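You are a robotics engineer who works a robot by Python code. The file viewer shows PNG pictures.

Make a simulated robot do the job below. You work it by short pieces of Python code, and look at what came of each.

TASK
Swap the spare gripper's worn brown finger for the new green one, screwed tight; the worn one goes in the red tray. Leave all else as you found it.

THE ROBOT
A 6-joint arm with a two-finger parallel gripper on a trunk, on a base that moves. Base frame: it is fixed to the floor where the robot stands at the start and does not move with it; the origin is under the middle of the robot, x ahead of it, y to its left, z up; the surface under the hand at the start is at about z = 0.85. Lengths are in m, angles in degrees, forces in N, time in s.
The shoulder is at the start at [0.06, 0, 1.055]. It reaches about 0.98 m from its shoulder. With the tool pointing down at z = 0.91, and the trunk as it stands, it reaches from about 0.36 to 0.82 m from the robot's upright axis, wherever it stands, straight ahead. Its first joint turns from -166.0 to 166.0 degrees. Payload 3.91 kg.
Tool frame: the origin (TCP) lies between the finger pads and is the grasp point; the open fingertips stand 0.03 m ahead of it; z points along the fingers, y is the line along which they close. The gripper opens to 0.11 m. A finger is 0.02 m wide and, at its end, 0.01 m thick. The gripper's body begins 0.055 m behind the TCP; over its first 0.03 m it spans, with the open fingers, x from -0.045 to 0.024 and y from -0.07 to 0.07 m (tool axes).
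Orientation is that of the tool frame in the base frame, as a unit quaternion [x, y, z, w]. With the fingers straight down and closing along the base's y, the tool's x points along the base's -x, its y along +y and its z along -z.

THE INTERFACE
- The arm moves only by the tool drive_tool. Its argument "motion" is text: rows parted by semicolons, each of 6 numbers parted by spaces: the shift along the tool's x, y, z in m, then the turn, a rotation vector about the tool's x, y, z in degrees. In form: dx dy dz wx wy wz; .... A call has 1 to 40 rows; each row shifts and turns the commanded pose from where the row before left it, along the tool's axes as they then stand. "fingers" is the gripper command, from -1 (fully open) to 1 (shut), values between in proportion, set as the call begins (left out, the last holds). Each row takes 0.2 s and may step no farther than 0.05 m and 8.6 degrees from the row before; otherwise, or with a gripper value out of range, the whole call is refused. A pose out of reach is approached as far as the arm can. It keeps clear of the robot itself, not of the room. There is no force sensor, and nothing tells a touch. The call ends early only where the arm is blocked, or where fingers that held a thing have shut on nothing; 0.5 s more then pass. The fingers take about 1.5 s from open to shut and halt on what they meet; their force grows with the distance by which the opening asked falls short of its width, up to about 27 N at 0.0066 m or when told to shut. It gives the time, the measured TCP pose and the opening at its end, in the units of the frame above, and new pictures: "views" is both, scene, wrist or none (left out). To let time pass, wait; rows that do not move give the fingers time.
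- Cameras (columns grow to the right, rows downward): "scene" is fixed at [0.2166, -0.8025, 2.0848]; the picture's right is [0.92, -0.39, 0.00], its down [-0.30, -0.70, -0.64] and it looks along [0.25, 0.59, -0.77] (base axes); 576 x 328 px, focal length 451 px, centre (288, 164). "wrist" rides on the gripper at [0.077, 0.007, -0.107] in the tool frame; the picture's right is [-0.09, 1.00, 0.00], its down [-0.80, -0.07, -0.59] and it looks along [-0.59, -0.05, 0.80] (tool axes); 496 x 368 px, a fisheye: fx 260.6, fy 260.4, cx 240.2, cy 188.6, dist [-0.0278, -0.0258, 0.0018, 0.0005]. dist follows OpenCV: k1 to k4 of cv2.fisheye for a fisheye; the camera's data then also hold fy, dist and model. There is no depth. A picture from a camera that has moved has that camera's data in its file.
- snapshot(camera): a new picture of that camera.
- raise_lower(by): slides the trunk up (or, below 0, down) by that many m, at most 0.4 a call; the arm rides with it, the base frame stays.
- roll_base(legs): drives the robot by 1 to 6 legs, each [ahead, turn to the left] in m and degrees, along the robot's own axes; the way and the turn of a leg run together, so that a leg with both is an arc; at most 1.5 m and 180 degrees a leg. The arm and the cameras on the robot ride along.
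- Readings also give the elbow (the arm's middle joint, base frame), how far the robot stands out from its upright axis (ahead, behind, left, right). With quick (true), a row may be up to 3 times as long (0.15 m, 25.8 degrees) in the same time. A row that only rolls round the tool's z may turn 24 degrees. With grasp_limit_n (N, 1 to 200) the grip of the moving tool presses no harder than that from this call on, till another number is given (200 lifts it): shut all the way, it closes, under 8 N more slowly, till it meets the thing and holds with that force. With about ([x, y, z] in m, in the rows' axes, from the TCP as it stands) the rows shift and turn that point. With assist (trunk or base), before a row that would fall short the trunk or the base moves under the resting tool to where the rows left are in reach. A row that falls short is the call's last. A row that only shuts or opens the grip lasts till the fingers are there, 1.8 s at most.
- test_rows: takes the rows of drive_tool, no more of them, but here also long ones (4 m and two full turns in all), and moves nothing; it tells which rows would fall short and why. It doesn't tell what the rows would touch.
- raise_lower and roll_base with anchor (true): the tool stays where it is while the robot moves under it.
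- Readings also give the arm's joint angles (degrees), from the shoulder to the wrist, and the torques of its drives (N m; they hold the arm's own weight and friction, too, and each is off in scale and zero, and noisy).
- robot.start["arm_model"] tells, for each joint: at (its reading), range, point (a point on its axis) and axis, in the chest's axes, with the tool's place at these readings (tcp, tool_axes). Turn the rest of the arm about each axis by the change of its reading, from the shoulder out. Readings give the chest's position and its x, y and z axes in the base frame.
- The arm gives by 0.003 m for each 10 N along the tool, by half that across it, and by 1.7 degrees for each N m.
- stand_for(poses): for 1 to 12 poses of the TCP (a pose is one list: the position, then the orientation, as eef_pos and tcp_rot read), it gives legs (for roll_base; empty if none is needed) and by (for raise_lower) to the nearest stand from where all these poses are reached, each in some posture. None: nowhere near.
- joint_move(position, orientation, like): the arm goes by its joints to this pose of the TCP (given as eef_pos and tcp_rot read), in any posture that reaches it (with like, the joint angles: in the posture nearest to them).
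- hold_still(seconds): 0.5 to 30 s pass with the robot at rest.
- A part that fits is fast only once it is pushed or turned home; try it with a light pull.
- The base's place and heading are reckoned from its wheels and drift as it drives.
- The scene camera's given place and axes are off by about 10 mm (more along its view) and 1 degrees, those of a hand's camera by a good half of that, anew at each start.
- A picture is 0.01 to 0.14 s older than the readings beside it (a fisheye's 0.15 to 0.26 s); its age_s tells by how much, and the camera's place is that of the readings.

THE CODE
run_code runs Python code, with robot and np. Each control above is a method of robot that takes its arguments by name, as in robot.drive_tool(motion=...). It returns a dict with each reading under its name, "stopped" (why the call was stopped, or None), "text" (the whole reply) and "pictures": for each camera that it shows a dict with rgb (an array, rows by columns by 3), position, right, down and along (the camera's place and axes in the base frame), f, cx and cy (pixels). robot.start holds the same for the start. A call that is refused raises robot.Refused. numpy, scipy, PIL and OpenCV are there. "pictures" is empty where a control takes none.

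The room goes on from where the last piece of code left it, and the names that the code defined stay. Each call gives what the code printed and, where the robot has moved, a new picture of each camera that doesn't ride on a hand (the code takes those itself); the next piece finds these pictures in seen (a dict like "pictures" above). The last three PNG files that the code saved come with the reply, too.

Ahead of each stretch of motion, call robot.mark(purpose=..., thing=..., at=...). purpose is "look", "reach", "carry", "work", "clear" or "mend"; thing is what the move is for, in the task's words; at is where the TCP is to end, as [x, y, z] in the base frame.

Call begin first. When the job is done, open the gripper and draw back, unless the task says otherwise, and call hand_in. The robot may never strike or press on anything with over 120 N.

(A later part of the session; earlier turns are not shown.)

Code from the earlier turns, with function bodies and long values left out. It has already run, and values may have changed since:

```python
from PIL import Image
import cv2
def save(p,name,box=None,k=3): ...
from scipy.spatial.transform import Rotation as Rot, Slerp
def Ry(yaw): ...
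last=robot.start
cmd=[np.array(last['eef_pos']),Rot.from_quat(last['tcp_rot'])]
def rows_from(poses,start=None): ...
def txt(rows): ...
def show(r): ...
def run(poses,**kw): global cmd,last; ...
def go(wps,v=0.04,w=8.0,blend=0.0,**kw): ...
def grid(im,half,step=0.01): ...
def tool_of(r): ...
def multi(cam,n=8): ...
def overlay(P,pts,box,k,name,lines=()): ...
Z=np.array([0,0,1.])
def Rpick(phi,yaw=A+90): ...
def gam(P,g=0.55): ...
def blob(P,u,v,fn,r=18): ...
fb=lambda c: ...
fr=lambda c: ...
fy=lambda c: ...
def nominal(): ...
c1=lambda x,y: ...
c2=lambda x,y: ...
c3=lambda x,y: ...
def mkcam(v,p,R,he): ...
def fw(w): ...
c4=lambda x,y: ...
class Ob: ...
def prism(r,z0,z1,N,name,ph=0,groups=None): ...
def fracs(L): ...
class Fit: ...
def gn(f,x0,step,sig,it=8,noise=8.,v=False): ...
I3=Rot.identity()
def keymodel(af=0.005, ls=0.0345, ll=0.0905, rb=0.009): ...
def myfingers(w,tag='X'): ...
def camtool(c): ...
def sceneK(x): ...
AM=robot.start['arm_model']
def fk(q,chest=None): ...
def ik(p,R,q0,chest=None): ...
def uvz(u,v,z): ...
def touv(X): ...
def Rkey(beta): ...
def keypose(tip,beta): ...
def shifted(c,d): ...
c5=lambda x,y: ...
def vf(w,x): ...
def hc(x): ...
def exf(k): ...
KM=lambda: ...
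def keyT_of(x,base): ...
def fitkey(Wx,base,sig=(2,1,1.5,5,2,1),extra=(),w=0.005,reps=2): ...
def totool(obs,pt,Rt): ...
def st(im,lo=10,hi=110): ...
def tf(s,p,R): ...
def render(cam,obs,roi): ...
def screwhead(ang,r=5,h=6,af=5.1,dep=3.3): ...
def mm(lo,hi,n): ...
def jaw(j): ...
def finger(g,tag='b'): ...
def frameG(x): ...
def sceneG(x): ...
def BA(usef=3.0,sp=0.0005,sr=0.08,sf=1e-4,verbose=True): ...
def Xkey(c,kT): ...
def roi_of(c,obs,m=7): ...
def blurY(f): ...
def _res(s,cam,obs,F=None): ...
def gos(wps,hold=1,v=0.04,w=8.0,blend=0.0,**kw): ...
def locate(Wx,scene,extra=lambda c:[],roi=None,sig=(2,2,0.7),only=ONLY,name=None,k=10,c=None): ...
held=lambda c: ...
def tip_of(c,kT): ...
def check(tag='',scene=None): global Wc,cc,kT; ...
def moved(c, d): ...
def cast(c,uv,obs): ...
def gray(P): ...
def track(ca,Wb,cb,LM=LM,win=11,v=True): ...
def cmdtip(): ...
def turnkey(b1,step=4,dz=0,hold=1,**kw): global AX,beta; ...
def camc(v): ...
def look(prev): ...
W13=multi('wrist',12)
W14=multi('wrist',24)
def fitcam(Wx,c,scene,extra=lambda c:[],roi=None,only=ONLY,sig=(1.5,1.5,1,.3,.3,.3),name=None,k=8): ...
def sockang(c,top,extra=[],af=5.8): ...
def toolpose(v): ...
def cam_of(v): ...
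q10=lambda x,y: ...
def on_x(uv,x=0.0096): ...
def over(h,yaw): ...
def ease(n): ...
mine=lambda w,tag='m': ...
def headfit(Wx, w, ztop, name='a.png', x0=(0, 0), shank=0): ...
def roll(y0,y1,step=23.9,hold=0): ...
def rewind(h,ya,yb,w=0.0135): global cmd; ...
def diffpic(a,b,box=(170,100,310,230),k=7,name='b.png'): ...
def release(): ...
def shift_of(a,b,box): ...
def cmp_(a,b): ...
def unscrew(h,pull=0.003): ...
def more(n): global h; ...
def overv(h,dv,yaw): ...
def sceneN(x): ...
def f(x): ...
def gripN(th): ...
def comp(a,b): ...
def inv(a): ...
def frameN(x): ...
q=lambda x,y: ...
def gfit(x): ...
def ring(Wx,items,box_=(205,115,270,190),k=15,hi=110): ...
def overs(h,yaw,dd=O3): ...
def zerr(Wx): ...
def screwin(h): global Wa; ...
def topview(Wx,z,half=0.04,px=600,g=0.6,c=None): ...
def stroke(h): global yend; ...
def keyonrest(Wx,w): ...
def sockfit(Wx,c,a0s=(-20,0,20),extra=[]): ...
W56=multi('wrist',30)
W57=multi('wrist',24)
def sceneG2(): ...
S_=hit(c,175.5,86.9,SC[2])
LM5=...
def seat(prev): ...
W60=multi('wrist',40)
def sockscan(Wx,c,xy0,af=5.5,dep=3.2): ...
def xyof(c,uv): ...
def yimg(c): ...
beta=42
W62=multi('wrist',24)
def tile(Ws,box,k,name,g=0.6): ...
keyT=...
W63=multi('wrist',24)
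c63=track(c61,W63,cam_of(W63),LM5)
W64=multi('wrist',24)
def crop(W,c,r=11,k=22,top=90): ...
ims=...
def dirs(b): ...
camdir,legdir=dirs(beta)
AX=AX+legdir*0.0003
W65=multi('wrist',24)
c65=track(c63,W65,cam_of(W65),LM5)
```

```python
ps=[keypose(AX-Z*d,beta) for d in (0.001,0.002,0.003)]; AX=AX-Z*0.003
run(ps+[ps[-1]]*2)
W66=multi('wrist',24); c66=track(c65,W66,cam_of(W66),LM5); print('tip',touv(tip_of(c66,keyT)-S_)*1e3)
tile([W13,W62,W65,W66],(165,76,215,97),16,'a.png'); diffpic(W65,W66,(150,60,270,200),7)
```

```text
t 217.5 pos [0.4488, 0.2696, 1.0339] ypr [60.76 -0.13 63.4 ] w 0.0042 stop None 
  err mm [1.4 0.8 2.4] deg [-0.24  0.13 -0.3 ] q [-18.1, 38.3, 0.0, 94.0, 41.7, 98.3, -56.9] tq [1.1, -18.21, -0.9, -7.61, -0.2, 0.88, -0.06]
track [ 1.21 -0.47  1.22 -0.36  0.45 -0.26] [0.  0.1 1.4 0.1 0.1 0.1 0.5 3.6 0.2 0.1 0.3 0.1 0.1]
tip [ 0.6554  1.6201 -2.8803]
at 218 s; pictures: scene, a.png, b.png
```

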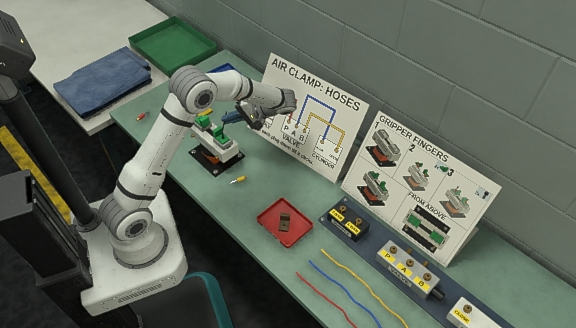

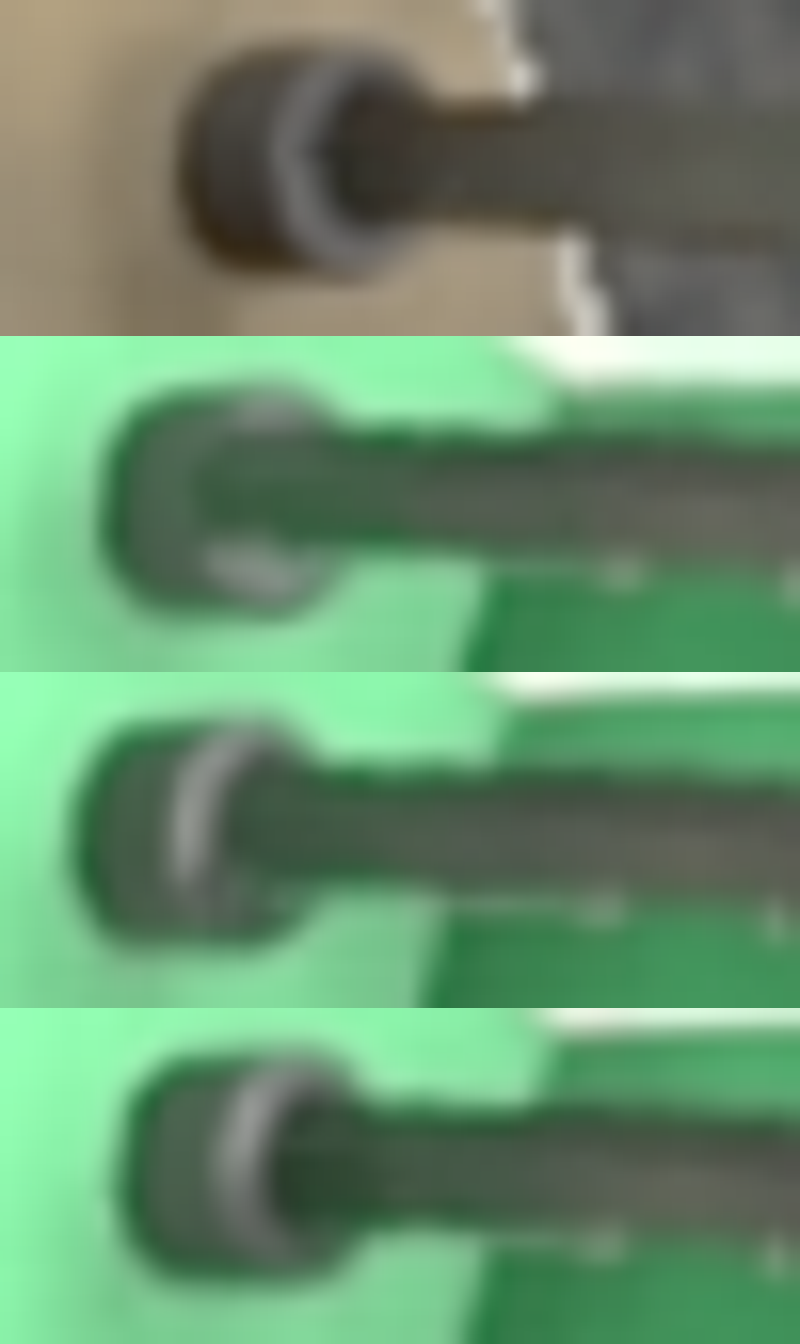

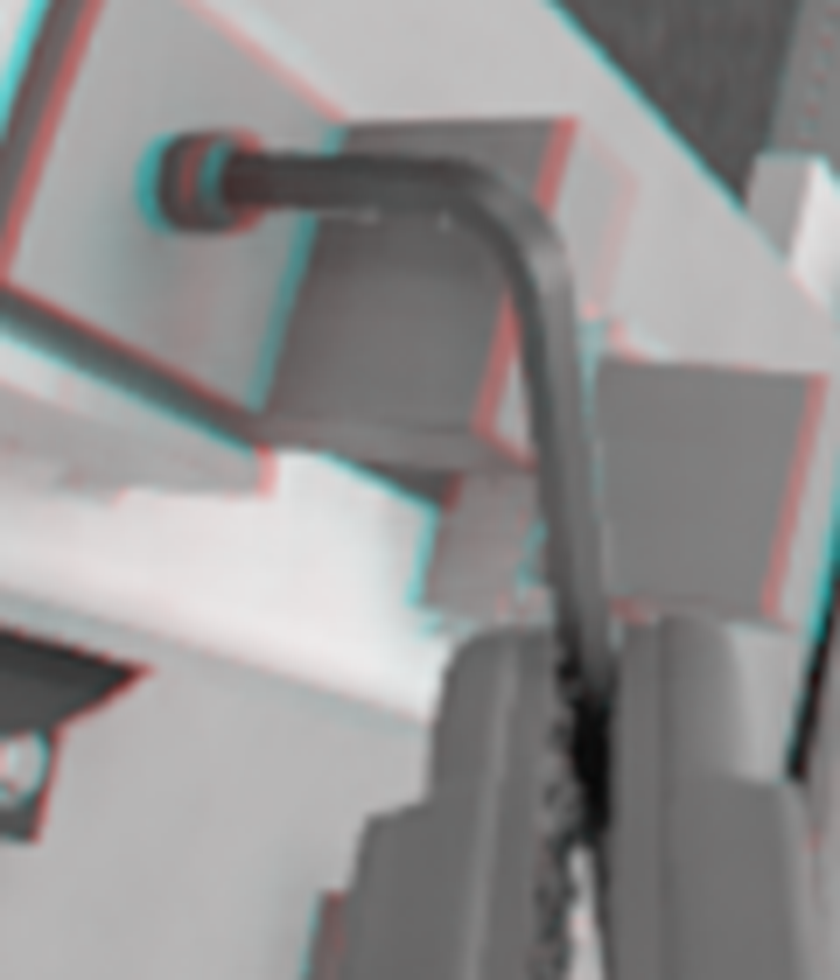

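```python
robot.mark(purpose='work',thing='screw of the new green finger',at=list(keypose(AX,22)[0]))
turnkey(22,step=3,dz=-0.0008,hold=1)
W67=multi('wrist',24); c67=track(c66,W67,cam_of(W67),LM5); print('tip',touv(tip_of(c67,keyT)-S_)*1e3)
tile([W13,W66,W67],(165,76,215,97),16,'a.png'); diffpic(W66,W67,(150,60,270,200),7)
```

```text
t 219.2 pos [0.4559, 0.2561, 1.0319] ypr [43.14 -0.14 63.67] w 0.0042 stop None 
  err mm [0.1 2.7 1.2] deg [0.01 0.38 0.09] q [-13.1, 33.8, 0.0, 102.9, 51.0, 89.0, -53.8] tq [3.69, -16.07, -0.7, -6.82, -0.56, 0.16, -0.02]
track [ 1.87 -1.98  4.53 -0.02  0.64  1.68] [  0.  107.3   0.3   2.1   0.4  17.1  43.7   0.2   4.6   0.8   0.2   1.5]
tip [ 0.194   1.325  -0.5173]
at 219 s; pictures: scene, a.png, b.png
```

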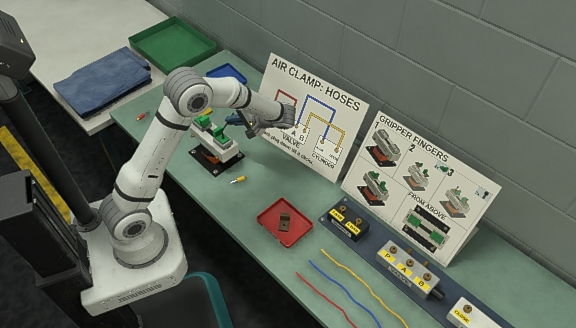

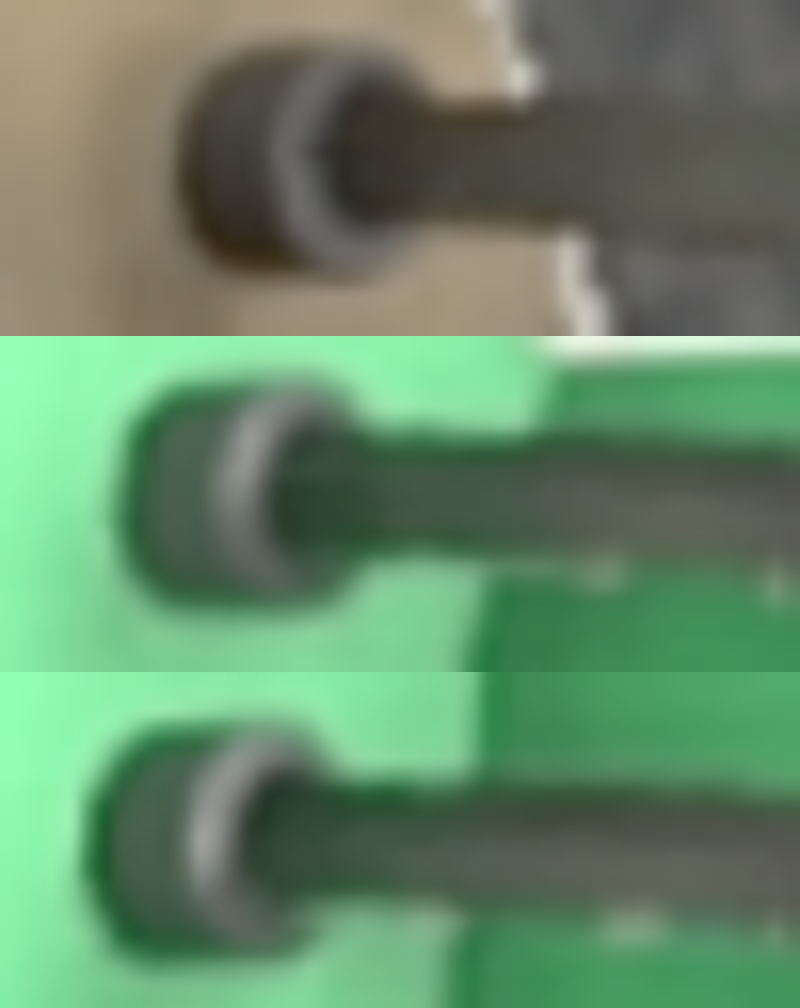

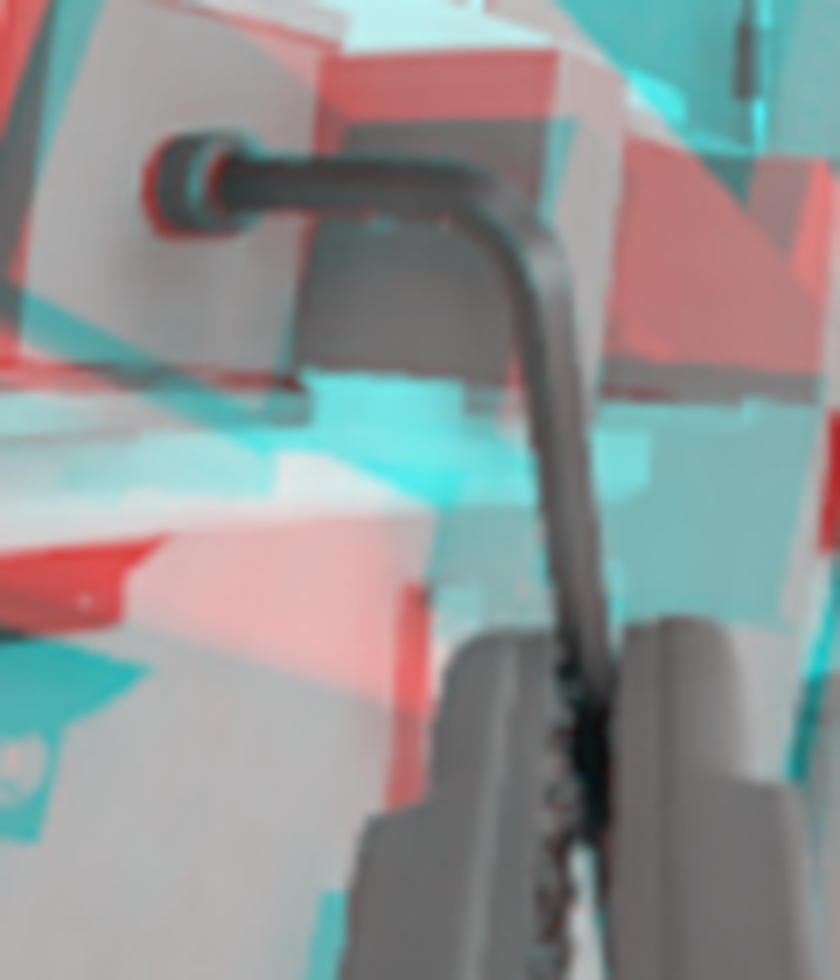

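```python
def load():
    camdir,legdir=dirs(beta); g=cmd[0]+cmd[1].apply([0,0,0.025])-np.array([0.06,0,0]); lev=-np.cross(g,camdir)[2]
    tq=[v for k,v in last.items() if 'torque' in k][0]
    e=np.array(last['eef_pos'])-cmd[0]-np.array([0.0018,0.0003,0])
    print('beta',beta,'F',round((tq[0]-1.3)/lev,1),'lag mm',round(-e@camdir*1e3,1),'leg mm',round(e@legdir*1e3,1))
load()
turnkey(12,step=2.5,hold=1); load()
W68=multi('wrist',24)
tile([W66,W67,W68],(165,76,215,97),16,'a.png'); diffpic(W66,W68,(150,60,270,200),7)
```

```text
beta 22 F 5.2 lag mm 2.9 leg mm 0.4
t 220.5 pos [0.461, 0.2472, 1.0315] ypr [33.2  -0.49 63.58] w 0.0042 stop None 
  err mm [2.7 3.3 0.8] deg [0.2  0.02 0.14] q [-10.5, 30.8, 0.0, 108.5, 56.6, 83.4, -53.3] tq [4.15, -14.88, -0.49, -6.25, -0.96, 0.14, 0.07]
beta 12 F 6.1 lag mm 2.0 leg mm 2.4
at 220 s; pictures: scene, a.png, b.png
```

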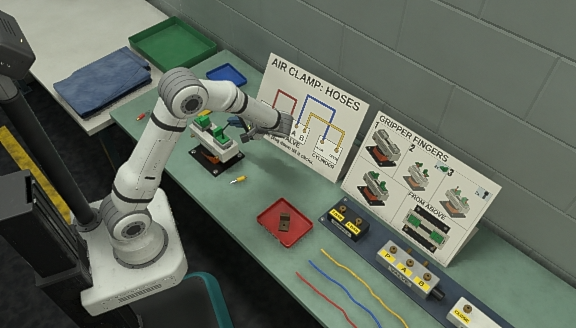

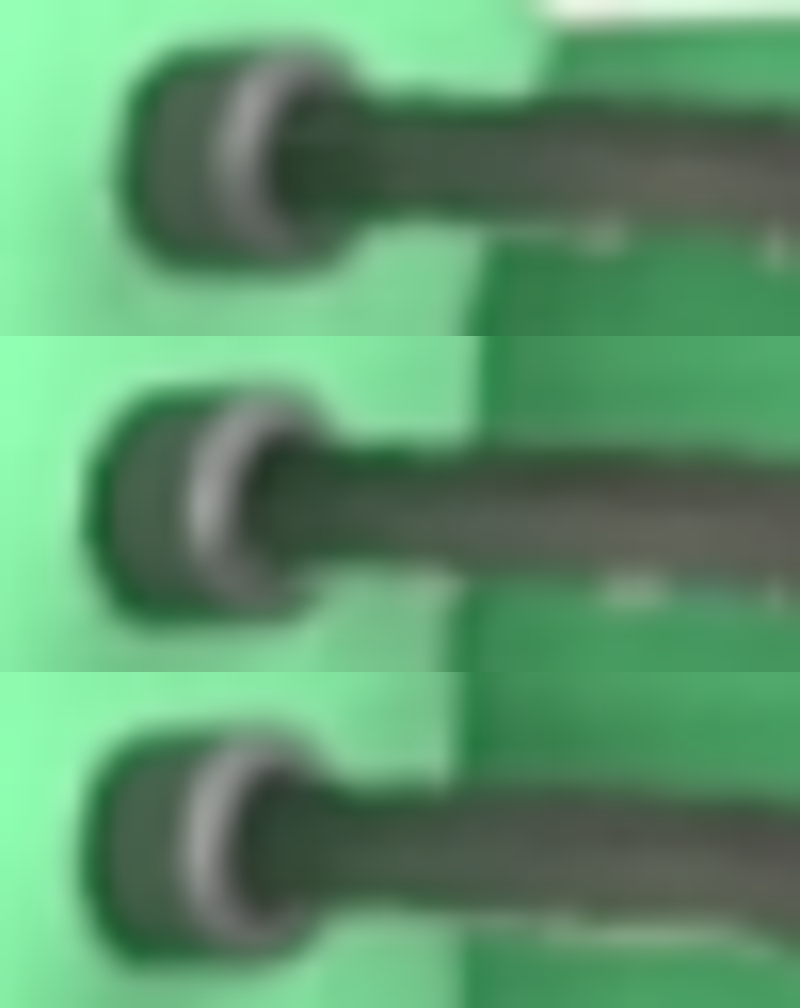

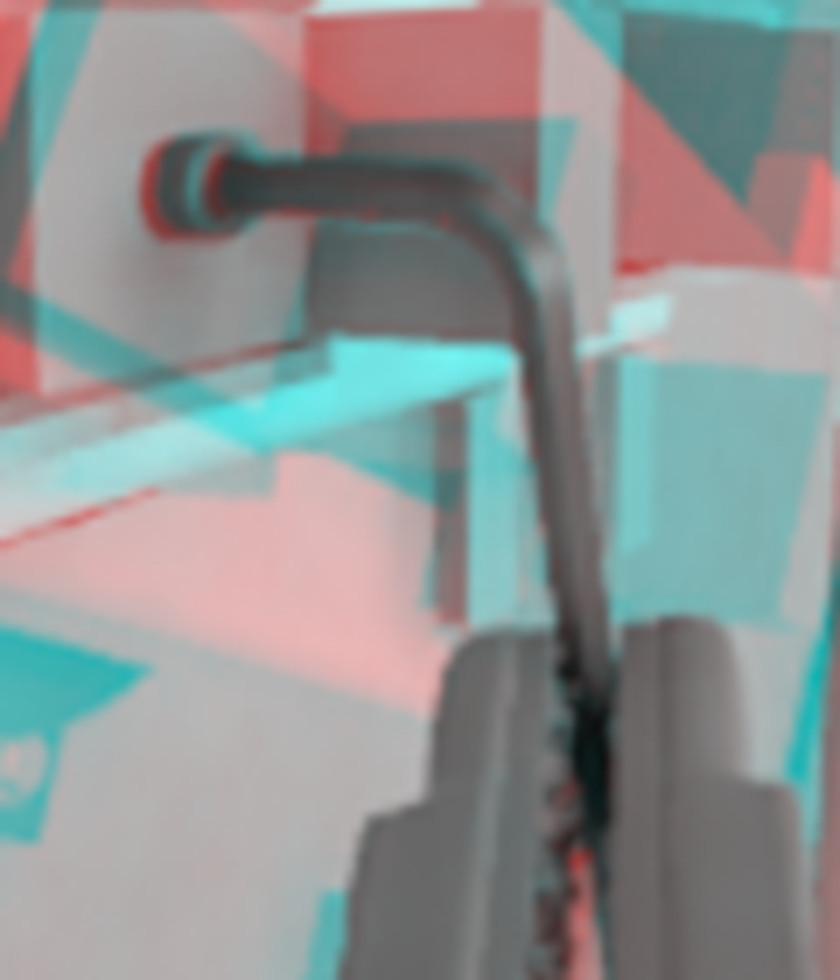

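```python
AX0=AX.copy(); pull=0.0
def tighten(b1,p1,step=3,dz=0,hold=1):
    global beta,pull,AX0,AX
    n=max(2,int(np.ceil(abs(b1-beta)/step))); ps=[]
    for i in range(1,n+1):
        b=beta+(b1-beta)*i/n; p=pull+(p1-pull)*i/n; ps.append(keypose(AX0+Z*dz*i/n+dirs(b)[0]*p,b))
    beta,pull=b1,p1; AX0=AX0+Z*dz; AX=AX0+dirs(beta)[0]*pull
    run(ps+[ps[-1]]*hold); load()
robot.mark(purpose='work',thing='screw of the new green finger',at=list(keypose(AX,-5)[0]))
tighten(-5,0.001)
W69=multi('wrist',24)
tile([W66,W68,W69],(165,76,215,97),16,'a.png'); diffpic(W66,W69,(150,60,270,200),7)
```

```text
t 222.0 pos [0.4603, 0.2307, 1.0319] ypr [15.98 -0.91 64.04] w 0.0042 stop None 
  err mm [1.5 4.3 1.2] deg [ 0.76 -0.31 -0.07] q [-6.7, 25.5, 0.0, 118.7, 67.5, 74.1, -54.0] tq [4.17, -11.41, -0.69, -3.67, -2.04, -0.61, 0.03]
beta -5 F 6.4 lag mm 4.0 leg mm 0.8
at 222 s; pictures: scene, a.png, b.png
```

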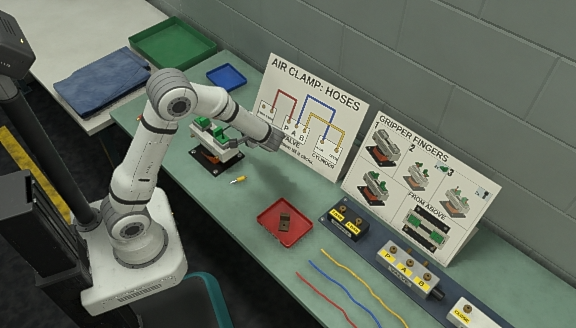

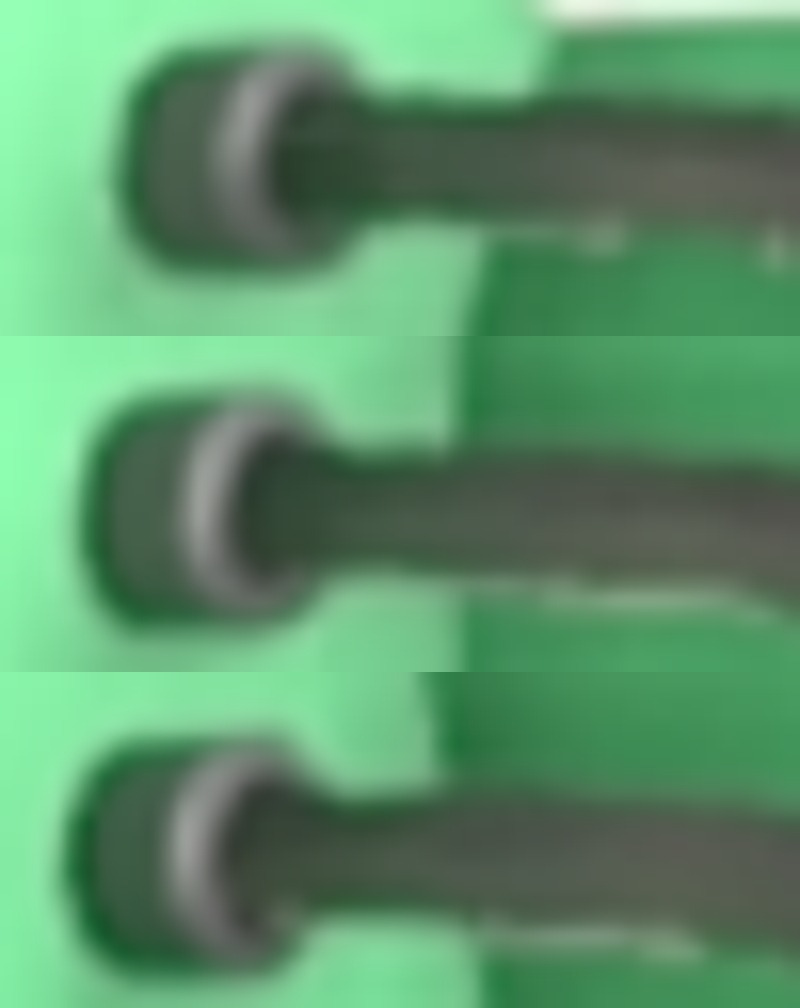

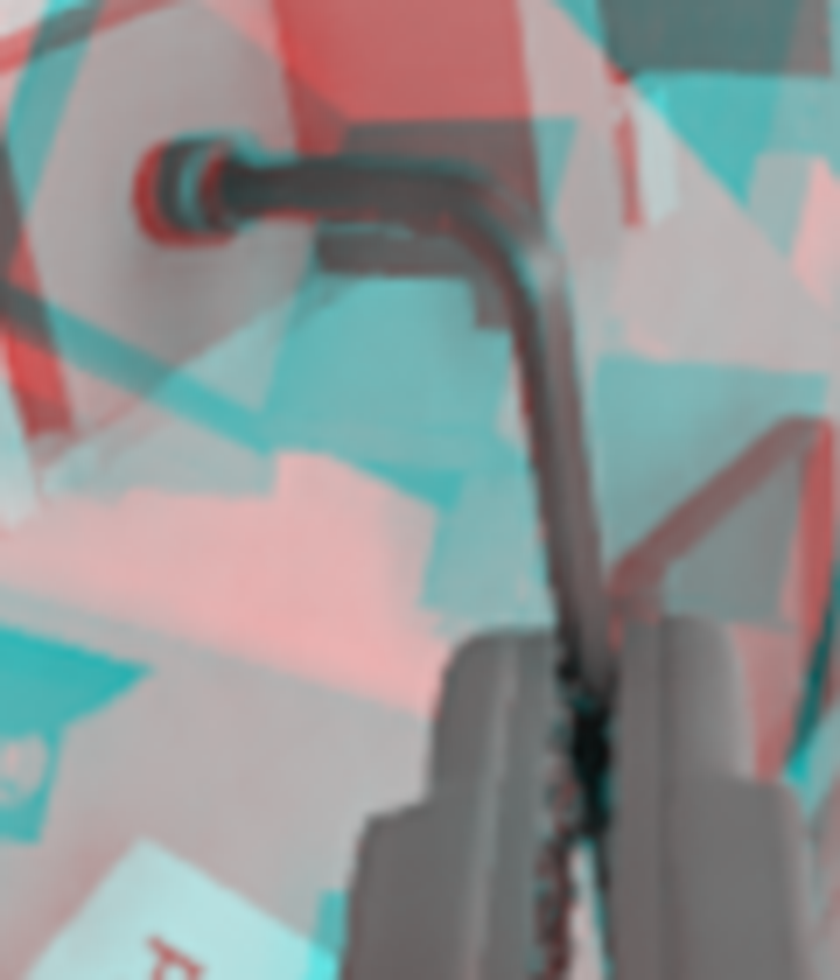

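```python
print(robot.start['arm_model']); print({k:v for k,v in robot.start.items() if k not in('pictures','text','arm_model')}); print({k:v for k,v in last.items() if k not in('pictures','text')})
save(gam(W69),'a.png',(160,70,290,210),7); save(gam(W66),'b.png',(160,70,290,210),7)
r=robot.snapshot(camera='wrist'); print({k:v for k,v in r.items() if k not in('pictures','text')})
```

```text
{'at': [14.2, 5.96, 0.0, 104.47, -0.01, 69.57, -14.19], 'range': [[-164.0, 164.0], [-84.0, 118.0], [0.0, 0.0], [2.0, 147.0], [-164.0, 164.0], [-115.0, 115.0], [-172.0, 172.0]], 'point': [[0.0599, 0.0, -0.1598], [0.0599, 0.0, 0.0002], [0.072, -0.0031, 0.1195], [0.1366, -0.0194, 0.3941], [0.2569, -0.0499, 0.3882], [0.4855, -0.1077, 0.3004], [0.4855, -0.1077, 0.2304]], 'axis': [[0.0001, 0.0, -1.0], [0.2453, 0.9695, 0.0], [0.0, 0.0, 0.0], [0.2453, 0.9695, 0.0], [0.9085, -0.2298, -0.349], [0.2452, 0.9695, -0.0001], [0.0001, -0.0001, -1.0]], 'slides': [False, False, False, False, False, False, False], 'tcp': [0.4855, -0.1077, 0.0954], 'tool_axes': [[-1.0, 0.0001, -0.0001], [0.0001, 1.0, -0.0001], [0.0001, -0.0001, -1.0]]}
{'stopped': None, 'clock': 0.0, 'eef_pos': [0.4852, -0.1082, 1.1496], 'tcp_rot': [0.0, 1.0, 0.0, -0.001], 'gripper_width': 0.1102, 'joint angles': [14.2, 6.0, 0.0, 104.5, 0.0, 69.6, -14.2], 'joint torques': [0.4, -10.91, -1.15, -10.32, 0.11, -0.03, -0.09], 'elbow': [0.138, -0.0195, 1.4464], 'trunk travel left (down, up)': [-0.48, 0.13], 'robot x, y, heading': [-0.0018, -0.0003, -0.0], 'stands out': [0.533, 0.26, 0.263, 0.263], 'chest position': [-0.0004, -0.0005, 1.055], 'chest axes': [[1.0, 0.0, -0.0001], [0.0, 1.0, 0.0], [0.0001, 0.0, 1.0]]}
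{'stopped': None, 'clock': 222.0, 'eef_pos': [0.4603, 0.2307, 1.0319], 'tcp_rot': [-0.122, 0.839, 0.526, -0.067], 'gripper_width': 0.0042, 'joint angles': [-6.7, 25.5, 0.0, 118.7, 67.5, 74.1, -54.0], 'joint torques': [4.17, -11.41, -0.69, -3.67, -2.04, -0.61, 0.03], 'elbow': [0.2645, 0.0254, 1.4019], "joints allow a turn about the tool's z of": [220.0, -110.0], 'trunk travel left (down, up)': [-0.48, 0.13], 'robot x, y, heading': [-0.0018, -0.0003, -0.0], 'stands out': [0.573, 0.26, 0.265, 0.263], 'chest position': [-0.0013, 0.001, 1.0555], 'chest axes': [[1.0, 0.0, 0.0002], [0.0, 1.0, -0.001], [-0.0002, 0.001, 1.0]]}
{'stopped': None, 'taken': ''}
at 222 s; pictures: a.png, b.png
```

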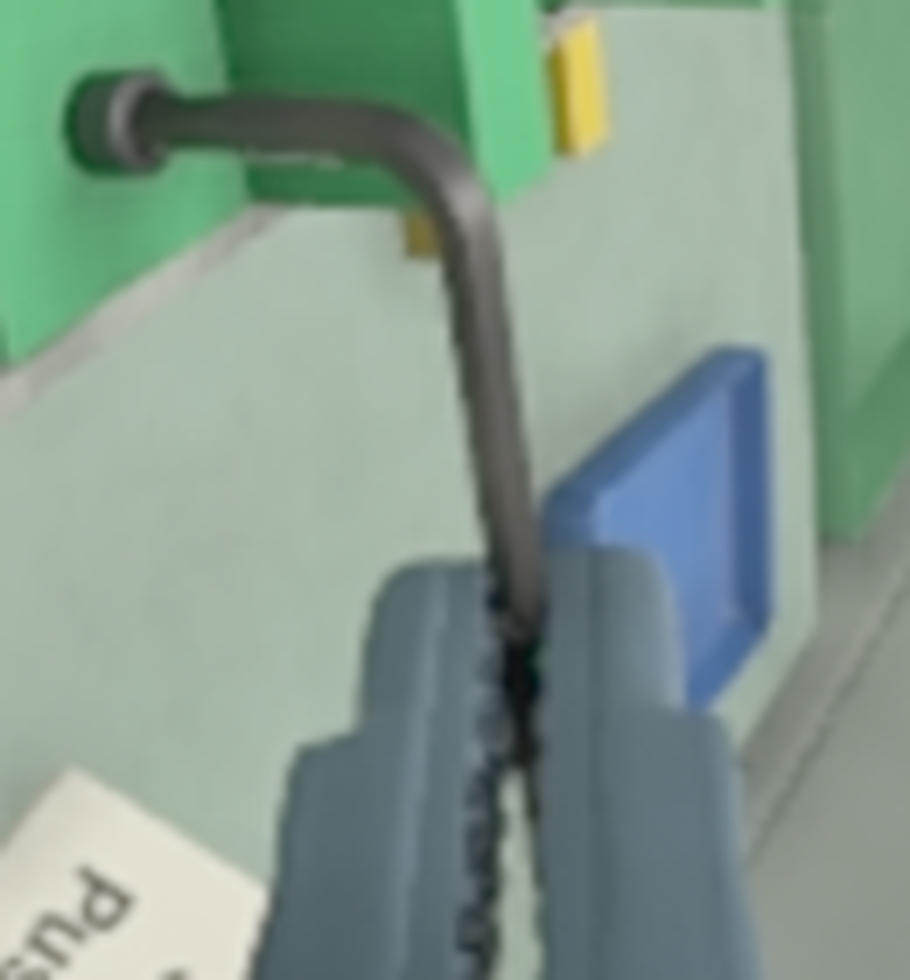

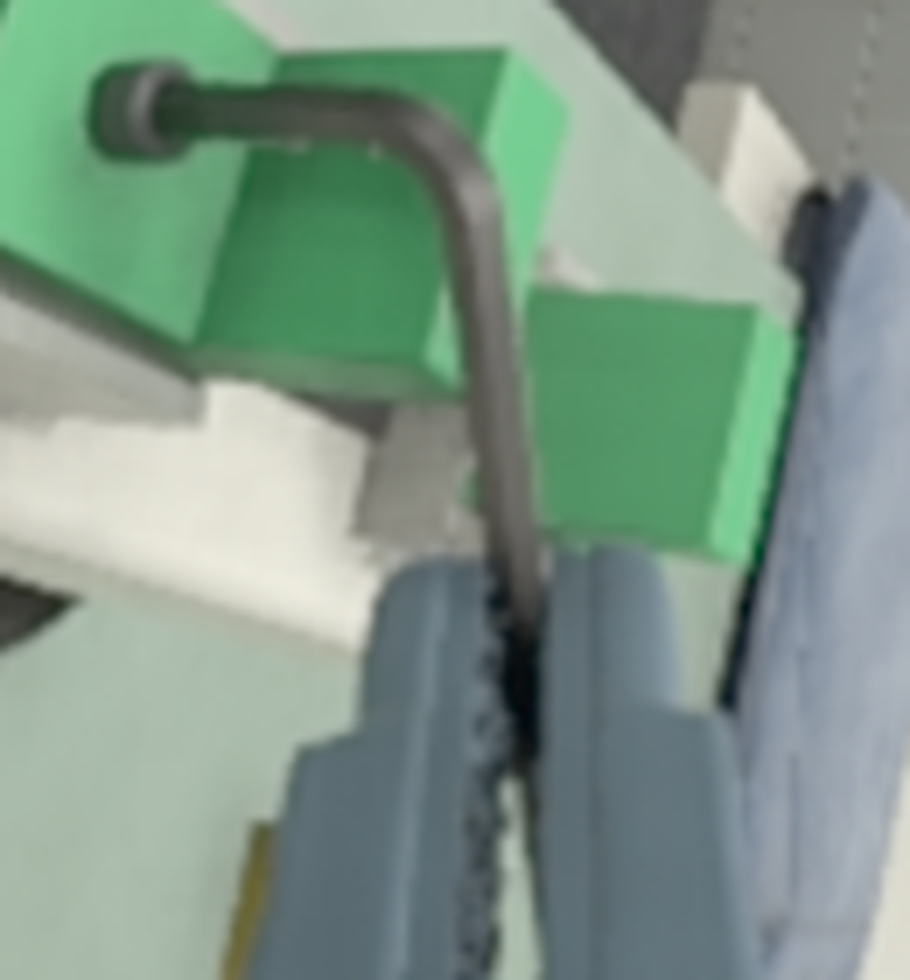

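```python
def jac(q):
    R=I3; t=np.zeros(3); P=[];Ax=[]
    for i in range(7):
        p=np.array(AM['point'][i]); P.append(R.apply(p)+t); Ax.append(R.apply(AM['axis'][i]))
        Q=Rot.from_rotvec(np.array(AM['axis'][i])*np.radians(q[i]-AM['at'][i])); t=R.apply(p-Q.apply(p))+t; R=R*Q
    c=np.array([0,0,1.055]); return np.array(P)+c,np.array(Ax),R.apply(AM['tcp'])+t+c,R*Rot.from_matrix(np.array(AM['tool_axes']).T)
def gbasis(q):
    P,Ax,p,R=jac(q); B=np.zeros((7,3)); up=(P[3]-P[1])/np.linalg.norm(P[3]-P[1]); fo=(P[5]-P[3])/np.linalg.norm(P[5]-P[3]); tz=R.apply([0,0,1])
    for i in range(7):
        if i<=1: B[i,0]=Ax[i]@np.cross(up,Z)
        if i<=3: B[i,1]=Ax[i]@np.cross(fo,Z)
        if i<=5: B[i,2]=Ax[i]@np.cross(tz,Z)
    return B
free=[(robot.start['joint angles'],robot.start['joint torques']),([-19.1,37.2,0,93.2,39.3,97.8,-56.5],[0.67,-19.2,-0.7,-8.25,0.62,0.82,-0.02]),([-18.2, 38.1, 0.0, 93.8, 41.6, 98.5, -56.5],[1.49, -19.52, -0.9, -8.04, 0.6, 0.68, -0.05])]
sg=np.array([.4,.5,.3,.35,.12,.12,.06]); so=np.array([2,1.5,2,.7,.2,.2,.1])
M=np.vstack([np.c_[gbasis(q),np.eye(7)]/sg[:,None] for q,t in free]+[np.c_[np.zeros((7,3)),np.diag(1/so)]]); y=np.concatenate([np.array(t)/sg for q,t in free]+[np.zeros(7)])
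GP=np.linalg.lstsq(M,y,rcond=None)[0]; print(GP.round(2),(M@GP-y).round(1))
def wrench(q,t,b):
    P,Ax,p,R=jac(q); d=np.array(t)-gbasis(q)@GP[:3]-GP[3:]; g=p+R.apply([0,0,0.025]); cd,ld=dirs(b); E=np.c_[cd,ld,Z]
    J=np.c_[np.cross(Ax,g-P)@E,Ax@E]
    w=np.linalg.lstsq(np.vstack([J/sg[:,None],np.diag([1/50]*3+[1/.3,1/.1,1/.2])]),np.r_[d/sg,np.zeros(6)],rcond=None)[0]
    print('b',b,'F(cam,leg,z)',w[:3].round(1),'M',w[3:].round(2),'screw Nm',round(w[0]*0.0515-w[5],2),'res',((J@w-d)/sg).round(1))
wrench([-18.1, 38.3, 0.0, 94.0, 41.7, 98.3, -56.9],[1.1, -18.21, -0.9, -7.61, -0.2, 0.88, -0.06],40)
wrench([-13.1, 33.8, 0.0, 102.9, 51.0, 89.0, -53.8],[3.69, -16.07, -0.7, -6.82, -0.56, 0.16, -0.02],22)
wrench([-10.5, 30.8, 0.0, 108.5, 56.6, 83.4, -53.3],[4.15, -14.88, -0.49, -6.25, -0.96, 0.14, 0.07],12)
wrench(last['joint angles'],last['joint torques'],-5)
```

```text
[20.93  9.95  1.05  0.84  2.46 -0.91 -0.62  0.09 -0.02 -0.05] [ 1.1 -0.8  0.8  0.2 -0.1  0.1  0.7  0.4 -0.1 -0.7  0.2 -0.2 -0.7 -0.5
 -1.6  0.3 -0.   0.   0.1  0.7  0.   0.4  1.6 -0.5 -0.9  0.5 -0.1 -0.5]
b 40 F(cam,leg,z) [ 0.5 -2.2 -1.5] M [-0.07  0.    0.17] screw Nm -0.15 res [ 0.4 -0.8 -0.   1.   0.3 -0.3  0. ]
b 22 F(cam,leg,z) [ 5.2 -3.3 -3.5] M [ 0.01  0.04 -0.09] screw Nm 0.35 res [-0.4 -0.4 -0.7 -0.4 -0.4 -0.1  0.1]
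b 12 F(cam,leg,z) [ 7.  -4.1 -3.8] M [-0.11  0.01 -0.03] screw Nm 0.39 res [-0.1 -0.2 -1.4 -0.  -0.1 -0.1 -0. ]
b -5 F(cam,leg,z) [ 9.5 -6.1 -8.2] M [-0.08 -0.04  0.02] screw Nm 0.47 res [ 0.4  0.7 -0.7  0.3  0.4  0.3 -0.2]
at 222 s; pictures: none, as the robot has not moved
```

```python
AX0=AX0+dirs(-15)[1]*0.0008
robot.mark(purpose='work',thing='screw of the new green finger',at=list(keypose(AX,-22)[0]))
tighten(-22,0.003,dz=0.0005)
wrench(last['joint angles'],last['joint torques'],beta)
W70=multi('wrist',24)
tile([W66,W69,W70],(160,76,210,97),16,'a.png'); diffpic(W69,W70,(150,60,270,200),7)
```

```text
t 223.6 pos [0.4574, 0.2141, 1.0315] ypr [-1.31 -0.8  63.76] w 0.0042 stop None 
  err mm [2.6 5.6 0.3] deg [ 0.36 -0.41 -0.36] q [-4.3, 19.5, 0.0, 129.3, 80.5, 64.9, -56.1] tq [5.79, -10.1, -0.82, -2.96, -1.7, -0.92, 0.15]
beta -22 F 11.4 lag mm 5.3 leg mm 0.8
b -22 F(cam,leg,z) [15.9 -4.7 -5.4] M [-0.21 -0.04  0.03] screw Nm 0.79 res [ 0.4  0.7 -0.3  0.6  0.6  0.3 -0.4]
at 224 s; pictures: scene, a.png, b.png
```

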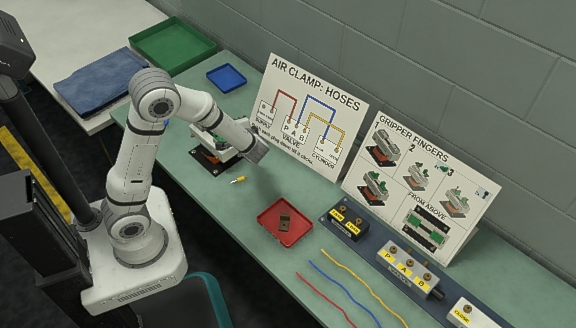

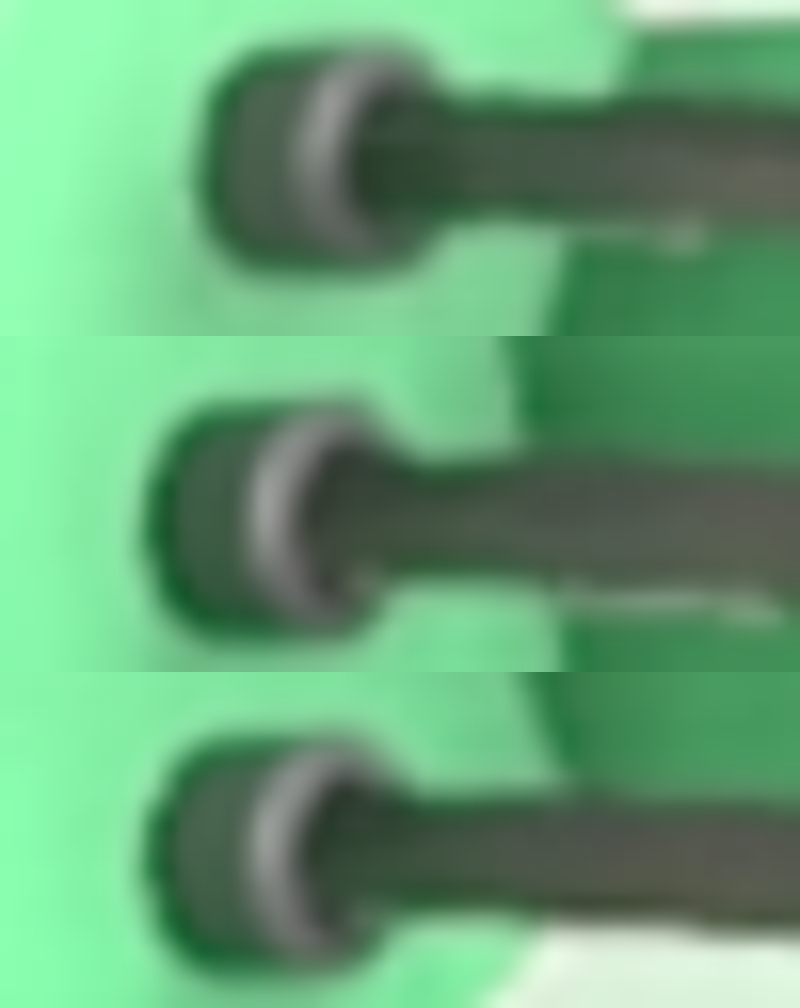

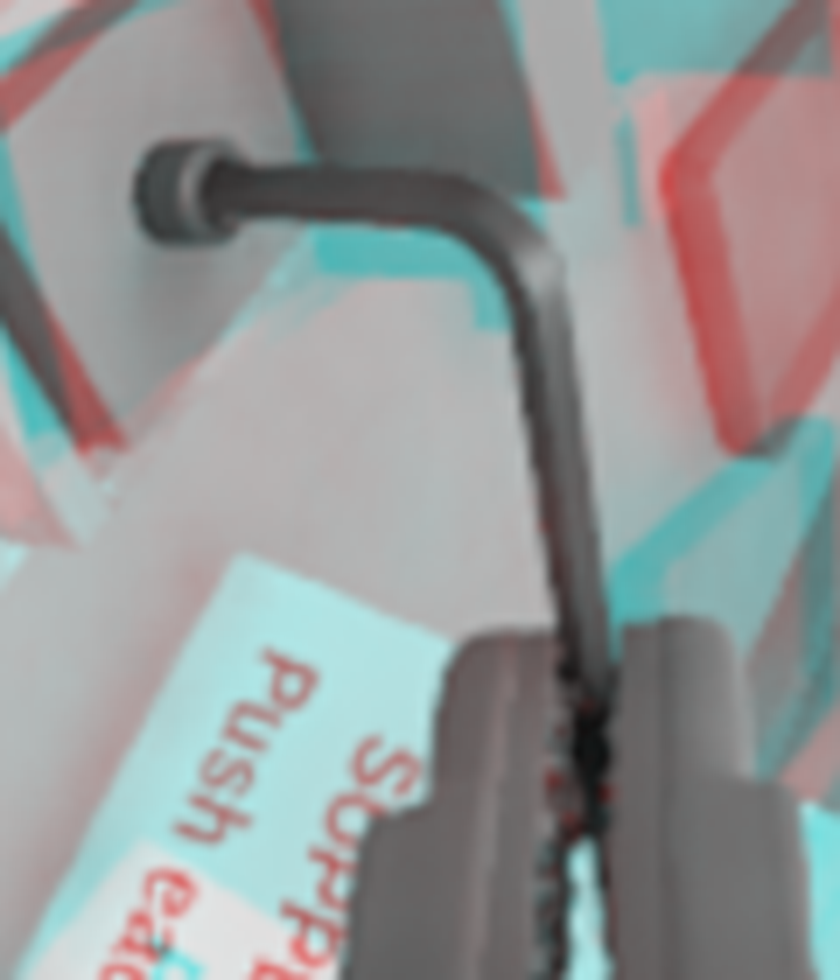

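```python
ps=[keypose(AX0+dirs(b)[0]*0.004,b) for b in np.linspace(-25,-37,5)]
t=robot.test_rows(motion=txt(rows_from(ps))); print(t['text'])
if 'short' not in t['text'] or 'No row' in t['text'] or 'no row' in t['text']:
    robot.mark(purpose='work',thing='screw of the new green finger',at=list(ps[-1][0]))
    tighten(-37,0.0048)
    wrench(last['joint angles'],last['joint torques'],beta)
    W71=multi('wrist',24)
    tile([W66,W70,W71],(160,76,210,97),16,'a.png'); diffpic(W70,W71,(150,60,270,200),7)
```

```text
every row is in reach
t 225.0 pos [0.4504, 0.2017, 1.0329] ypr [-16.22  -0.97  64.21] w 0.0042 stop None 
  err mm [4.6 7.3 1.7] deg [ 0.62 -0.76 -0.26] q [-4.0, 14.2, 0.0, 138.5, 95.7, 57.8, -60.7] tq [5.07, -7.97, -0.99, -0.2, -1.72, -1.15, 0.15]
beta -37 F 11.8 lag mm 7.5 leg mm 0.9
b -37 F(cam,leg,z) [19.1 -5.6 -5. ] M [-0.2  -0.03  0.02] screw Nm 0.96 res [ 0.2  0.6  0.3  0.6  0.6  0.3 -0.4]
at 225 s; pictures: scene, a.png, b.png
```

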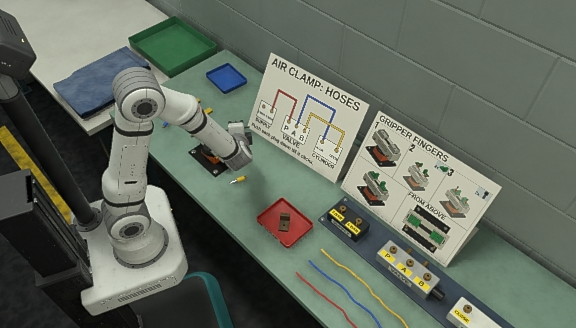

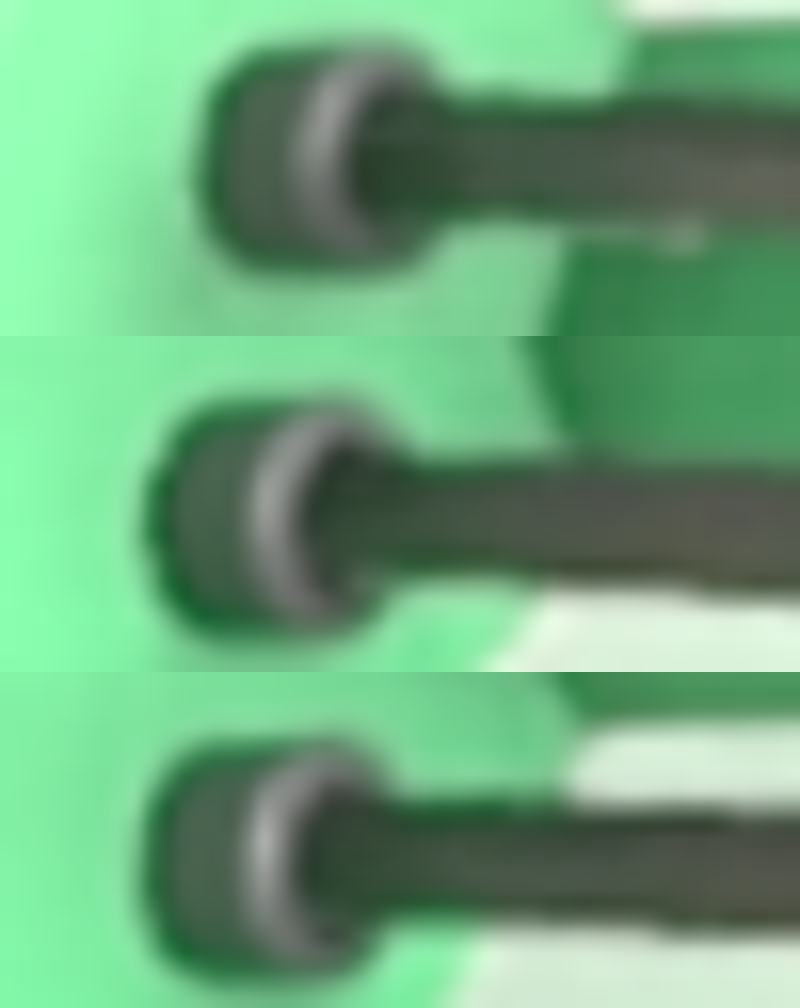

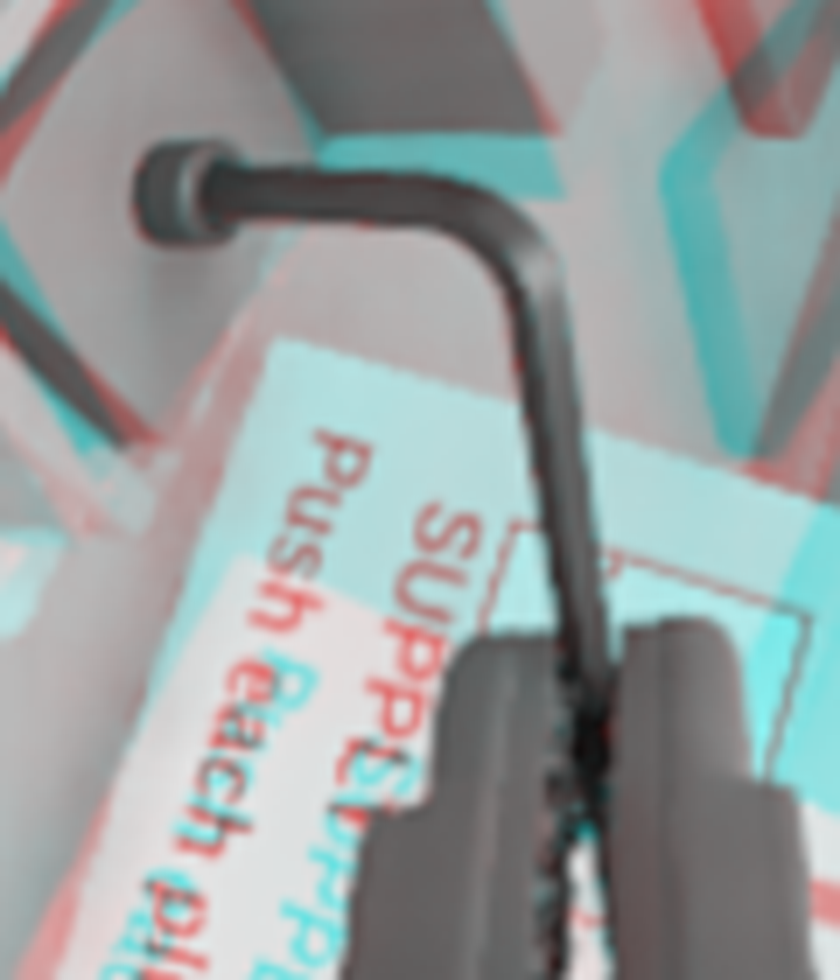

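```python
for k,v in list(globals().items()):
    if isinstance(v,dict) and 'cmd' in v and 'tool' in v and 'rgb' in v:
        R=v['cmd'][1]; tz=R.apply([0,0,1])
        if abs(tz[2]+0.48)<0.08 and v['cmd'][0][2]<1.045:
            d=touv(R.apply([-1,0,0])); b=np.degrees(np.arctan2(d[1],d[0])); e=v['tool'][0]-v['cmd'][0]
            print(k,round(b,1),'err cam/leg/z',(np.array([e@dirs(b)[0],e@dirs(b)[1],e[2]])*1e3).round(1))
Sx=multi('scene',24); save(Sx,'a.png',(335,100,510,275),6)
```

```text
W9 -1.2 err cam/leg/z [ 0.1  0.7 -0.5]
c9 -1.2 err cam/leg/z [ 0.1  0.7 -0.5]
Wc -1.2 err cam/leg/z [0.  1.5 1.3]
cc -1.2 err cam/leg/z [0.  1.5 1.3]
W10 -1.2 err cam/leg/z [0.  1.5 1.3]
c10 -1.2 err cam/leg/z [0.  1.5 1.3]
c11 11.8 err cam/leg/z [0.4 0.8 1.6]
c12 29.8 err cam/leg/z [1.2 1.  1. ]
W13 79.8 err cam/leg/z [ 1.  -0.6  1.6]
W57 57.8 err cam/leg/z [ 0.9 -0.7  0.8]
W58 53.8 err cam/leg/z [1.5 1.2 2.4]
c58 53.8 err cam/leg/z [1.5 1.2 2.4]
c59 41.8 err cam/leg/z [0.  1.  1.3]
W61 41.8 err cam/leg/z [ 1.6  2.  -0.1]
c61 41.8 err cam/leg/z [ 1.6  2.  -0.1]
c62 41.8 err cam/leg/z [1.5 0.9 1.8]
W62 41.8 err cam/leg/z [1.5 0.9 1.8]
W63 41.8 err cam/leg/z [ 1.6  1.2 -0.2]
c63 41.8 err cam/leg/z [ 1.6  1.2 -0.2]
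W64 33.8 err cam/leg/z [0.1 1.7 0.6]
c64 33.8 err cam/leg/z [0.1 1.7 0.6]
W65 39.8 err cam/leg/z [2.1 1.6 1.1]
c65 39.8 err cam/leg/z [2.1 1.6 1.1]
W66 39.8 err cam/leg/z [0.8 1.4 2.4]
c66 39.8 err cam/leg/z [0.8 1.4 2.4]
W67 21.8 err cam/leg/z [-1.9  1.9  1.2]
c67 21.8 err cam/leg/z [-1.9  1.9  1.2]
W68 11.8 err cam/leg/z [-1.3  4.1  0.8]
W69 -5.2 err cam/leg/z [-3.8  2.6  1.2]
W70 -22.2 err cam/leg/z [-5.7  2.5  0.3]
W71 -37.2 err cam/leg/z [-8.3  2.5  1.7]
at 225 s; pictures: a.png
```

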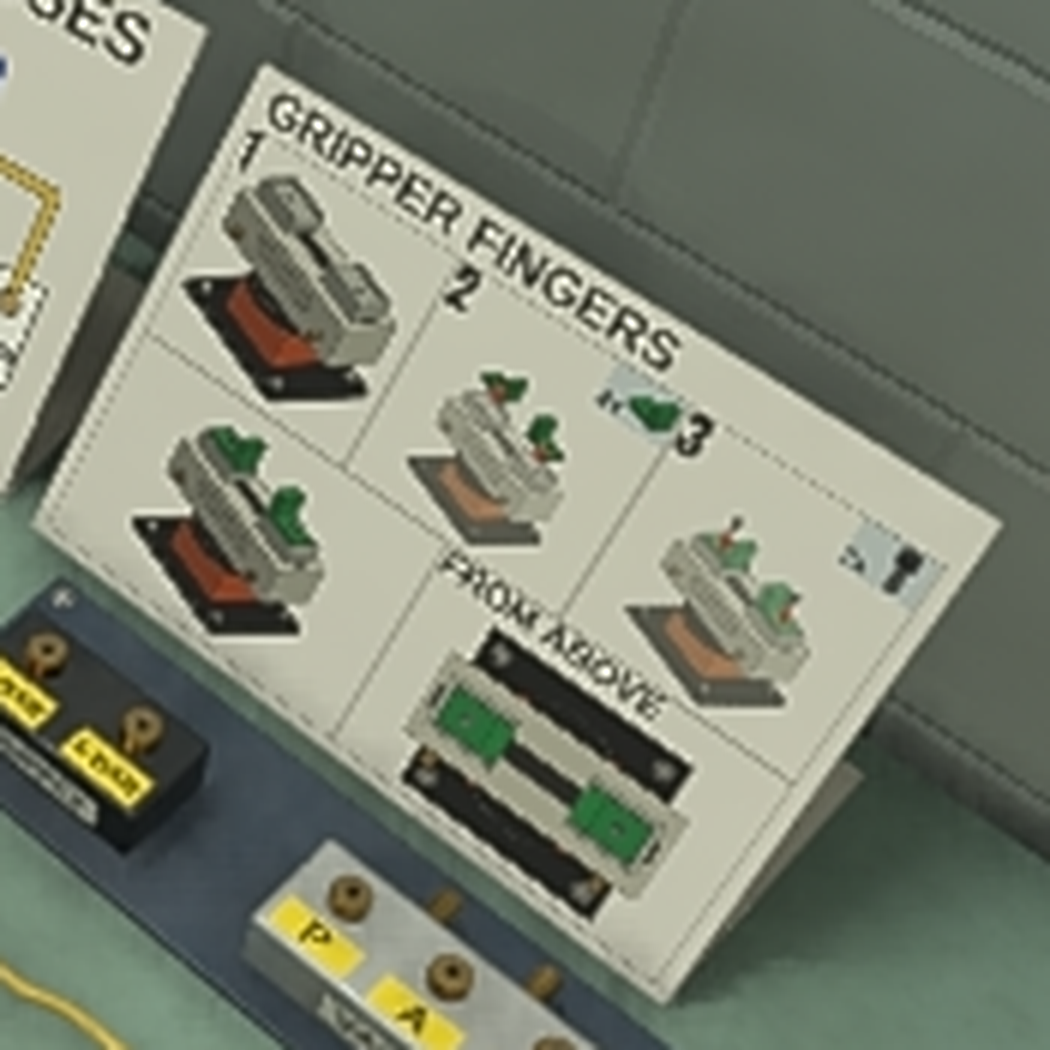

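```python
AX0=AX0+dirs(beta)[1]*0.0008
robot.mark(purpose='work',thing='screw of the new green finger',at=list(keypose(AX0,-32)[0]))
tighten(-32,-0.0018,step=1.7,dz=0.0008)
wrench(last['joint angles'],last['joint torques'],beta)
W72=multi('wrist',24)
tile([W66,W71,W72],(160,76,210,97),16,'a.png'); diffpic(W66,W72,(150,60,270,200),7)
```

```text
t 225.9 pos [0.4536, 0.203, 1.0325] ypr [-10.85  -0.34  63.16] w 0.0042 stop None 
  err mm [ 2.5 -1.5  0.5] deg [-0.22  0.11  0.09] q [-4.0, 15.8, 0.0, 134.9, 88.6, 59.5, -57.1] tq [0.12, -10.85, -0.66, -5.33, 0.1, 1.05, 0.0]
beta -32 F -3.4 lag mm -1.6 leg mm 1.0
b -32 F(cam,leg,z) [ 0.2 -2.8 -0.2] M [-0.04  0.   -0.03] screw Nm 0.04 res [-0.   0.  -0.8 -0.2 -0.1 -0.   0. ]
at 226 s; pictures: scene, a.png, b.png
```

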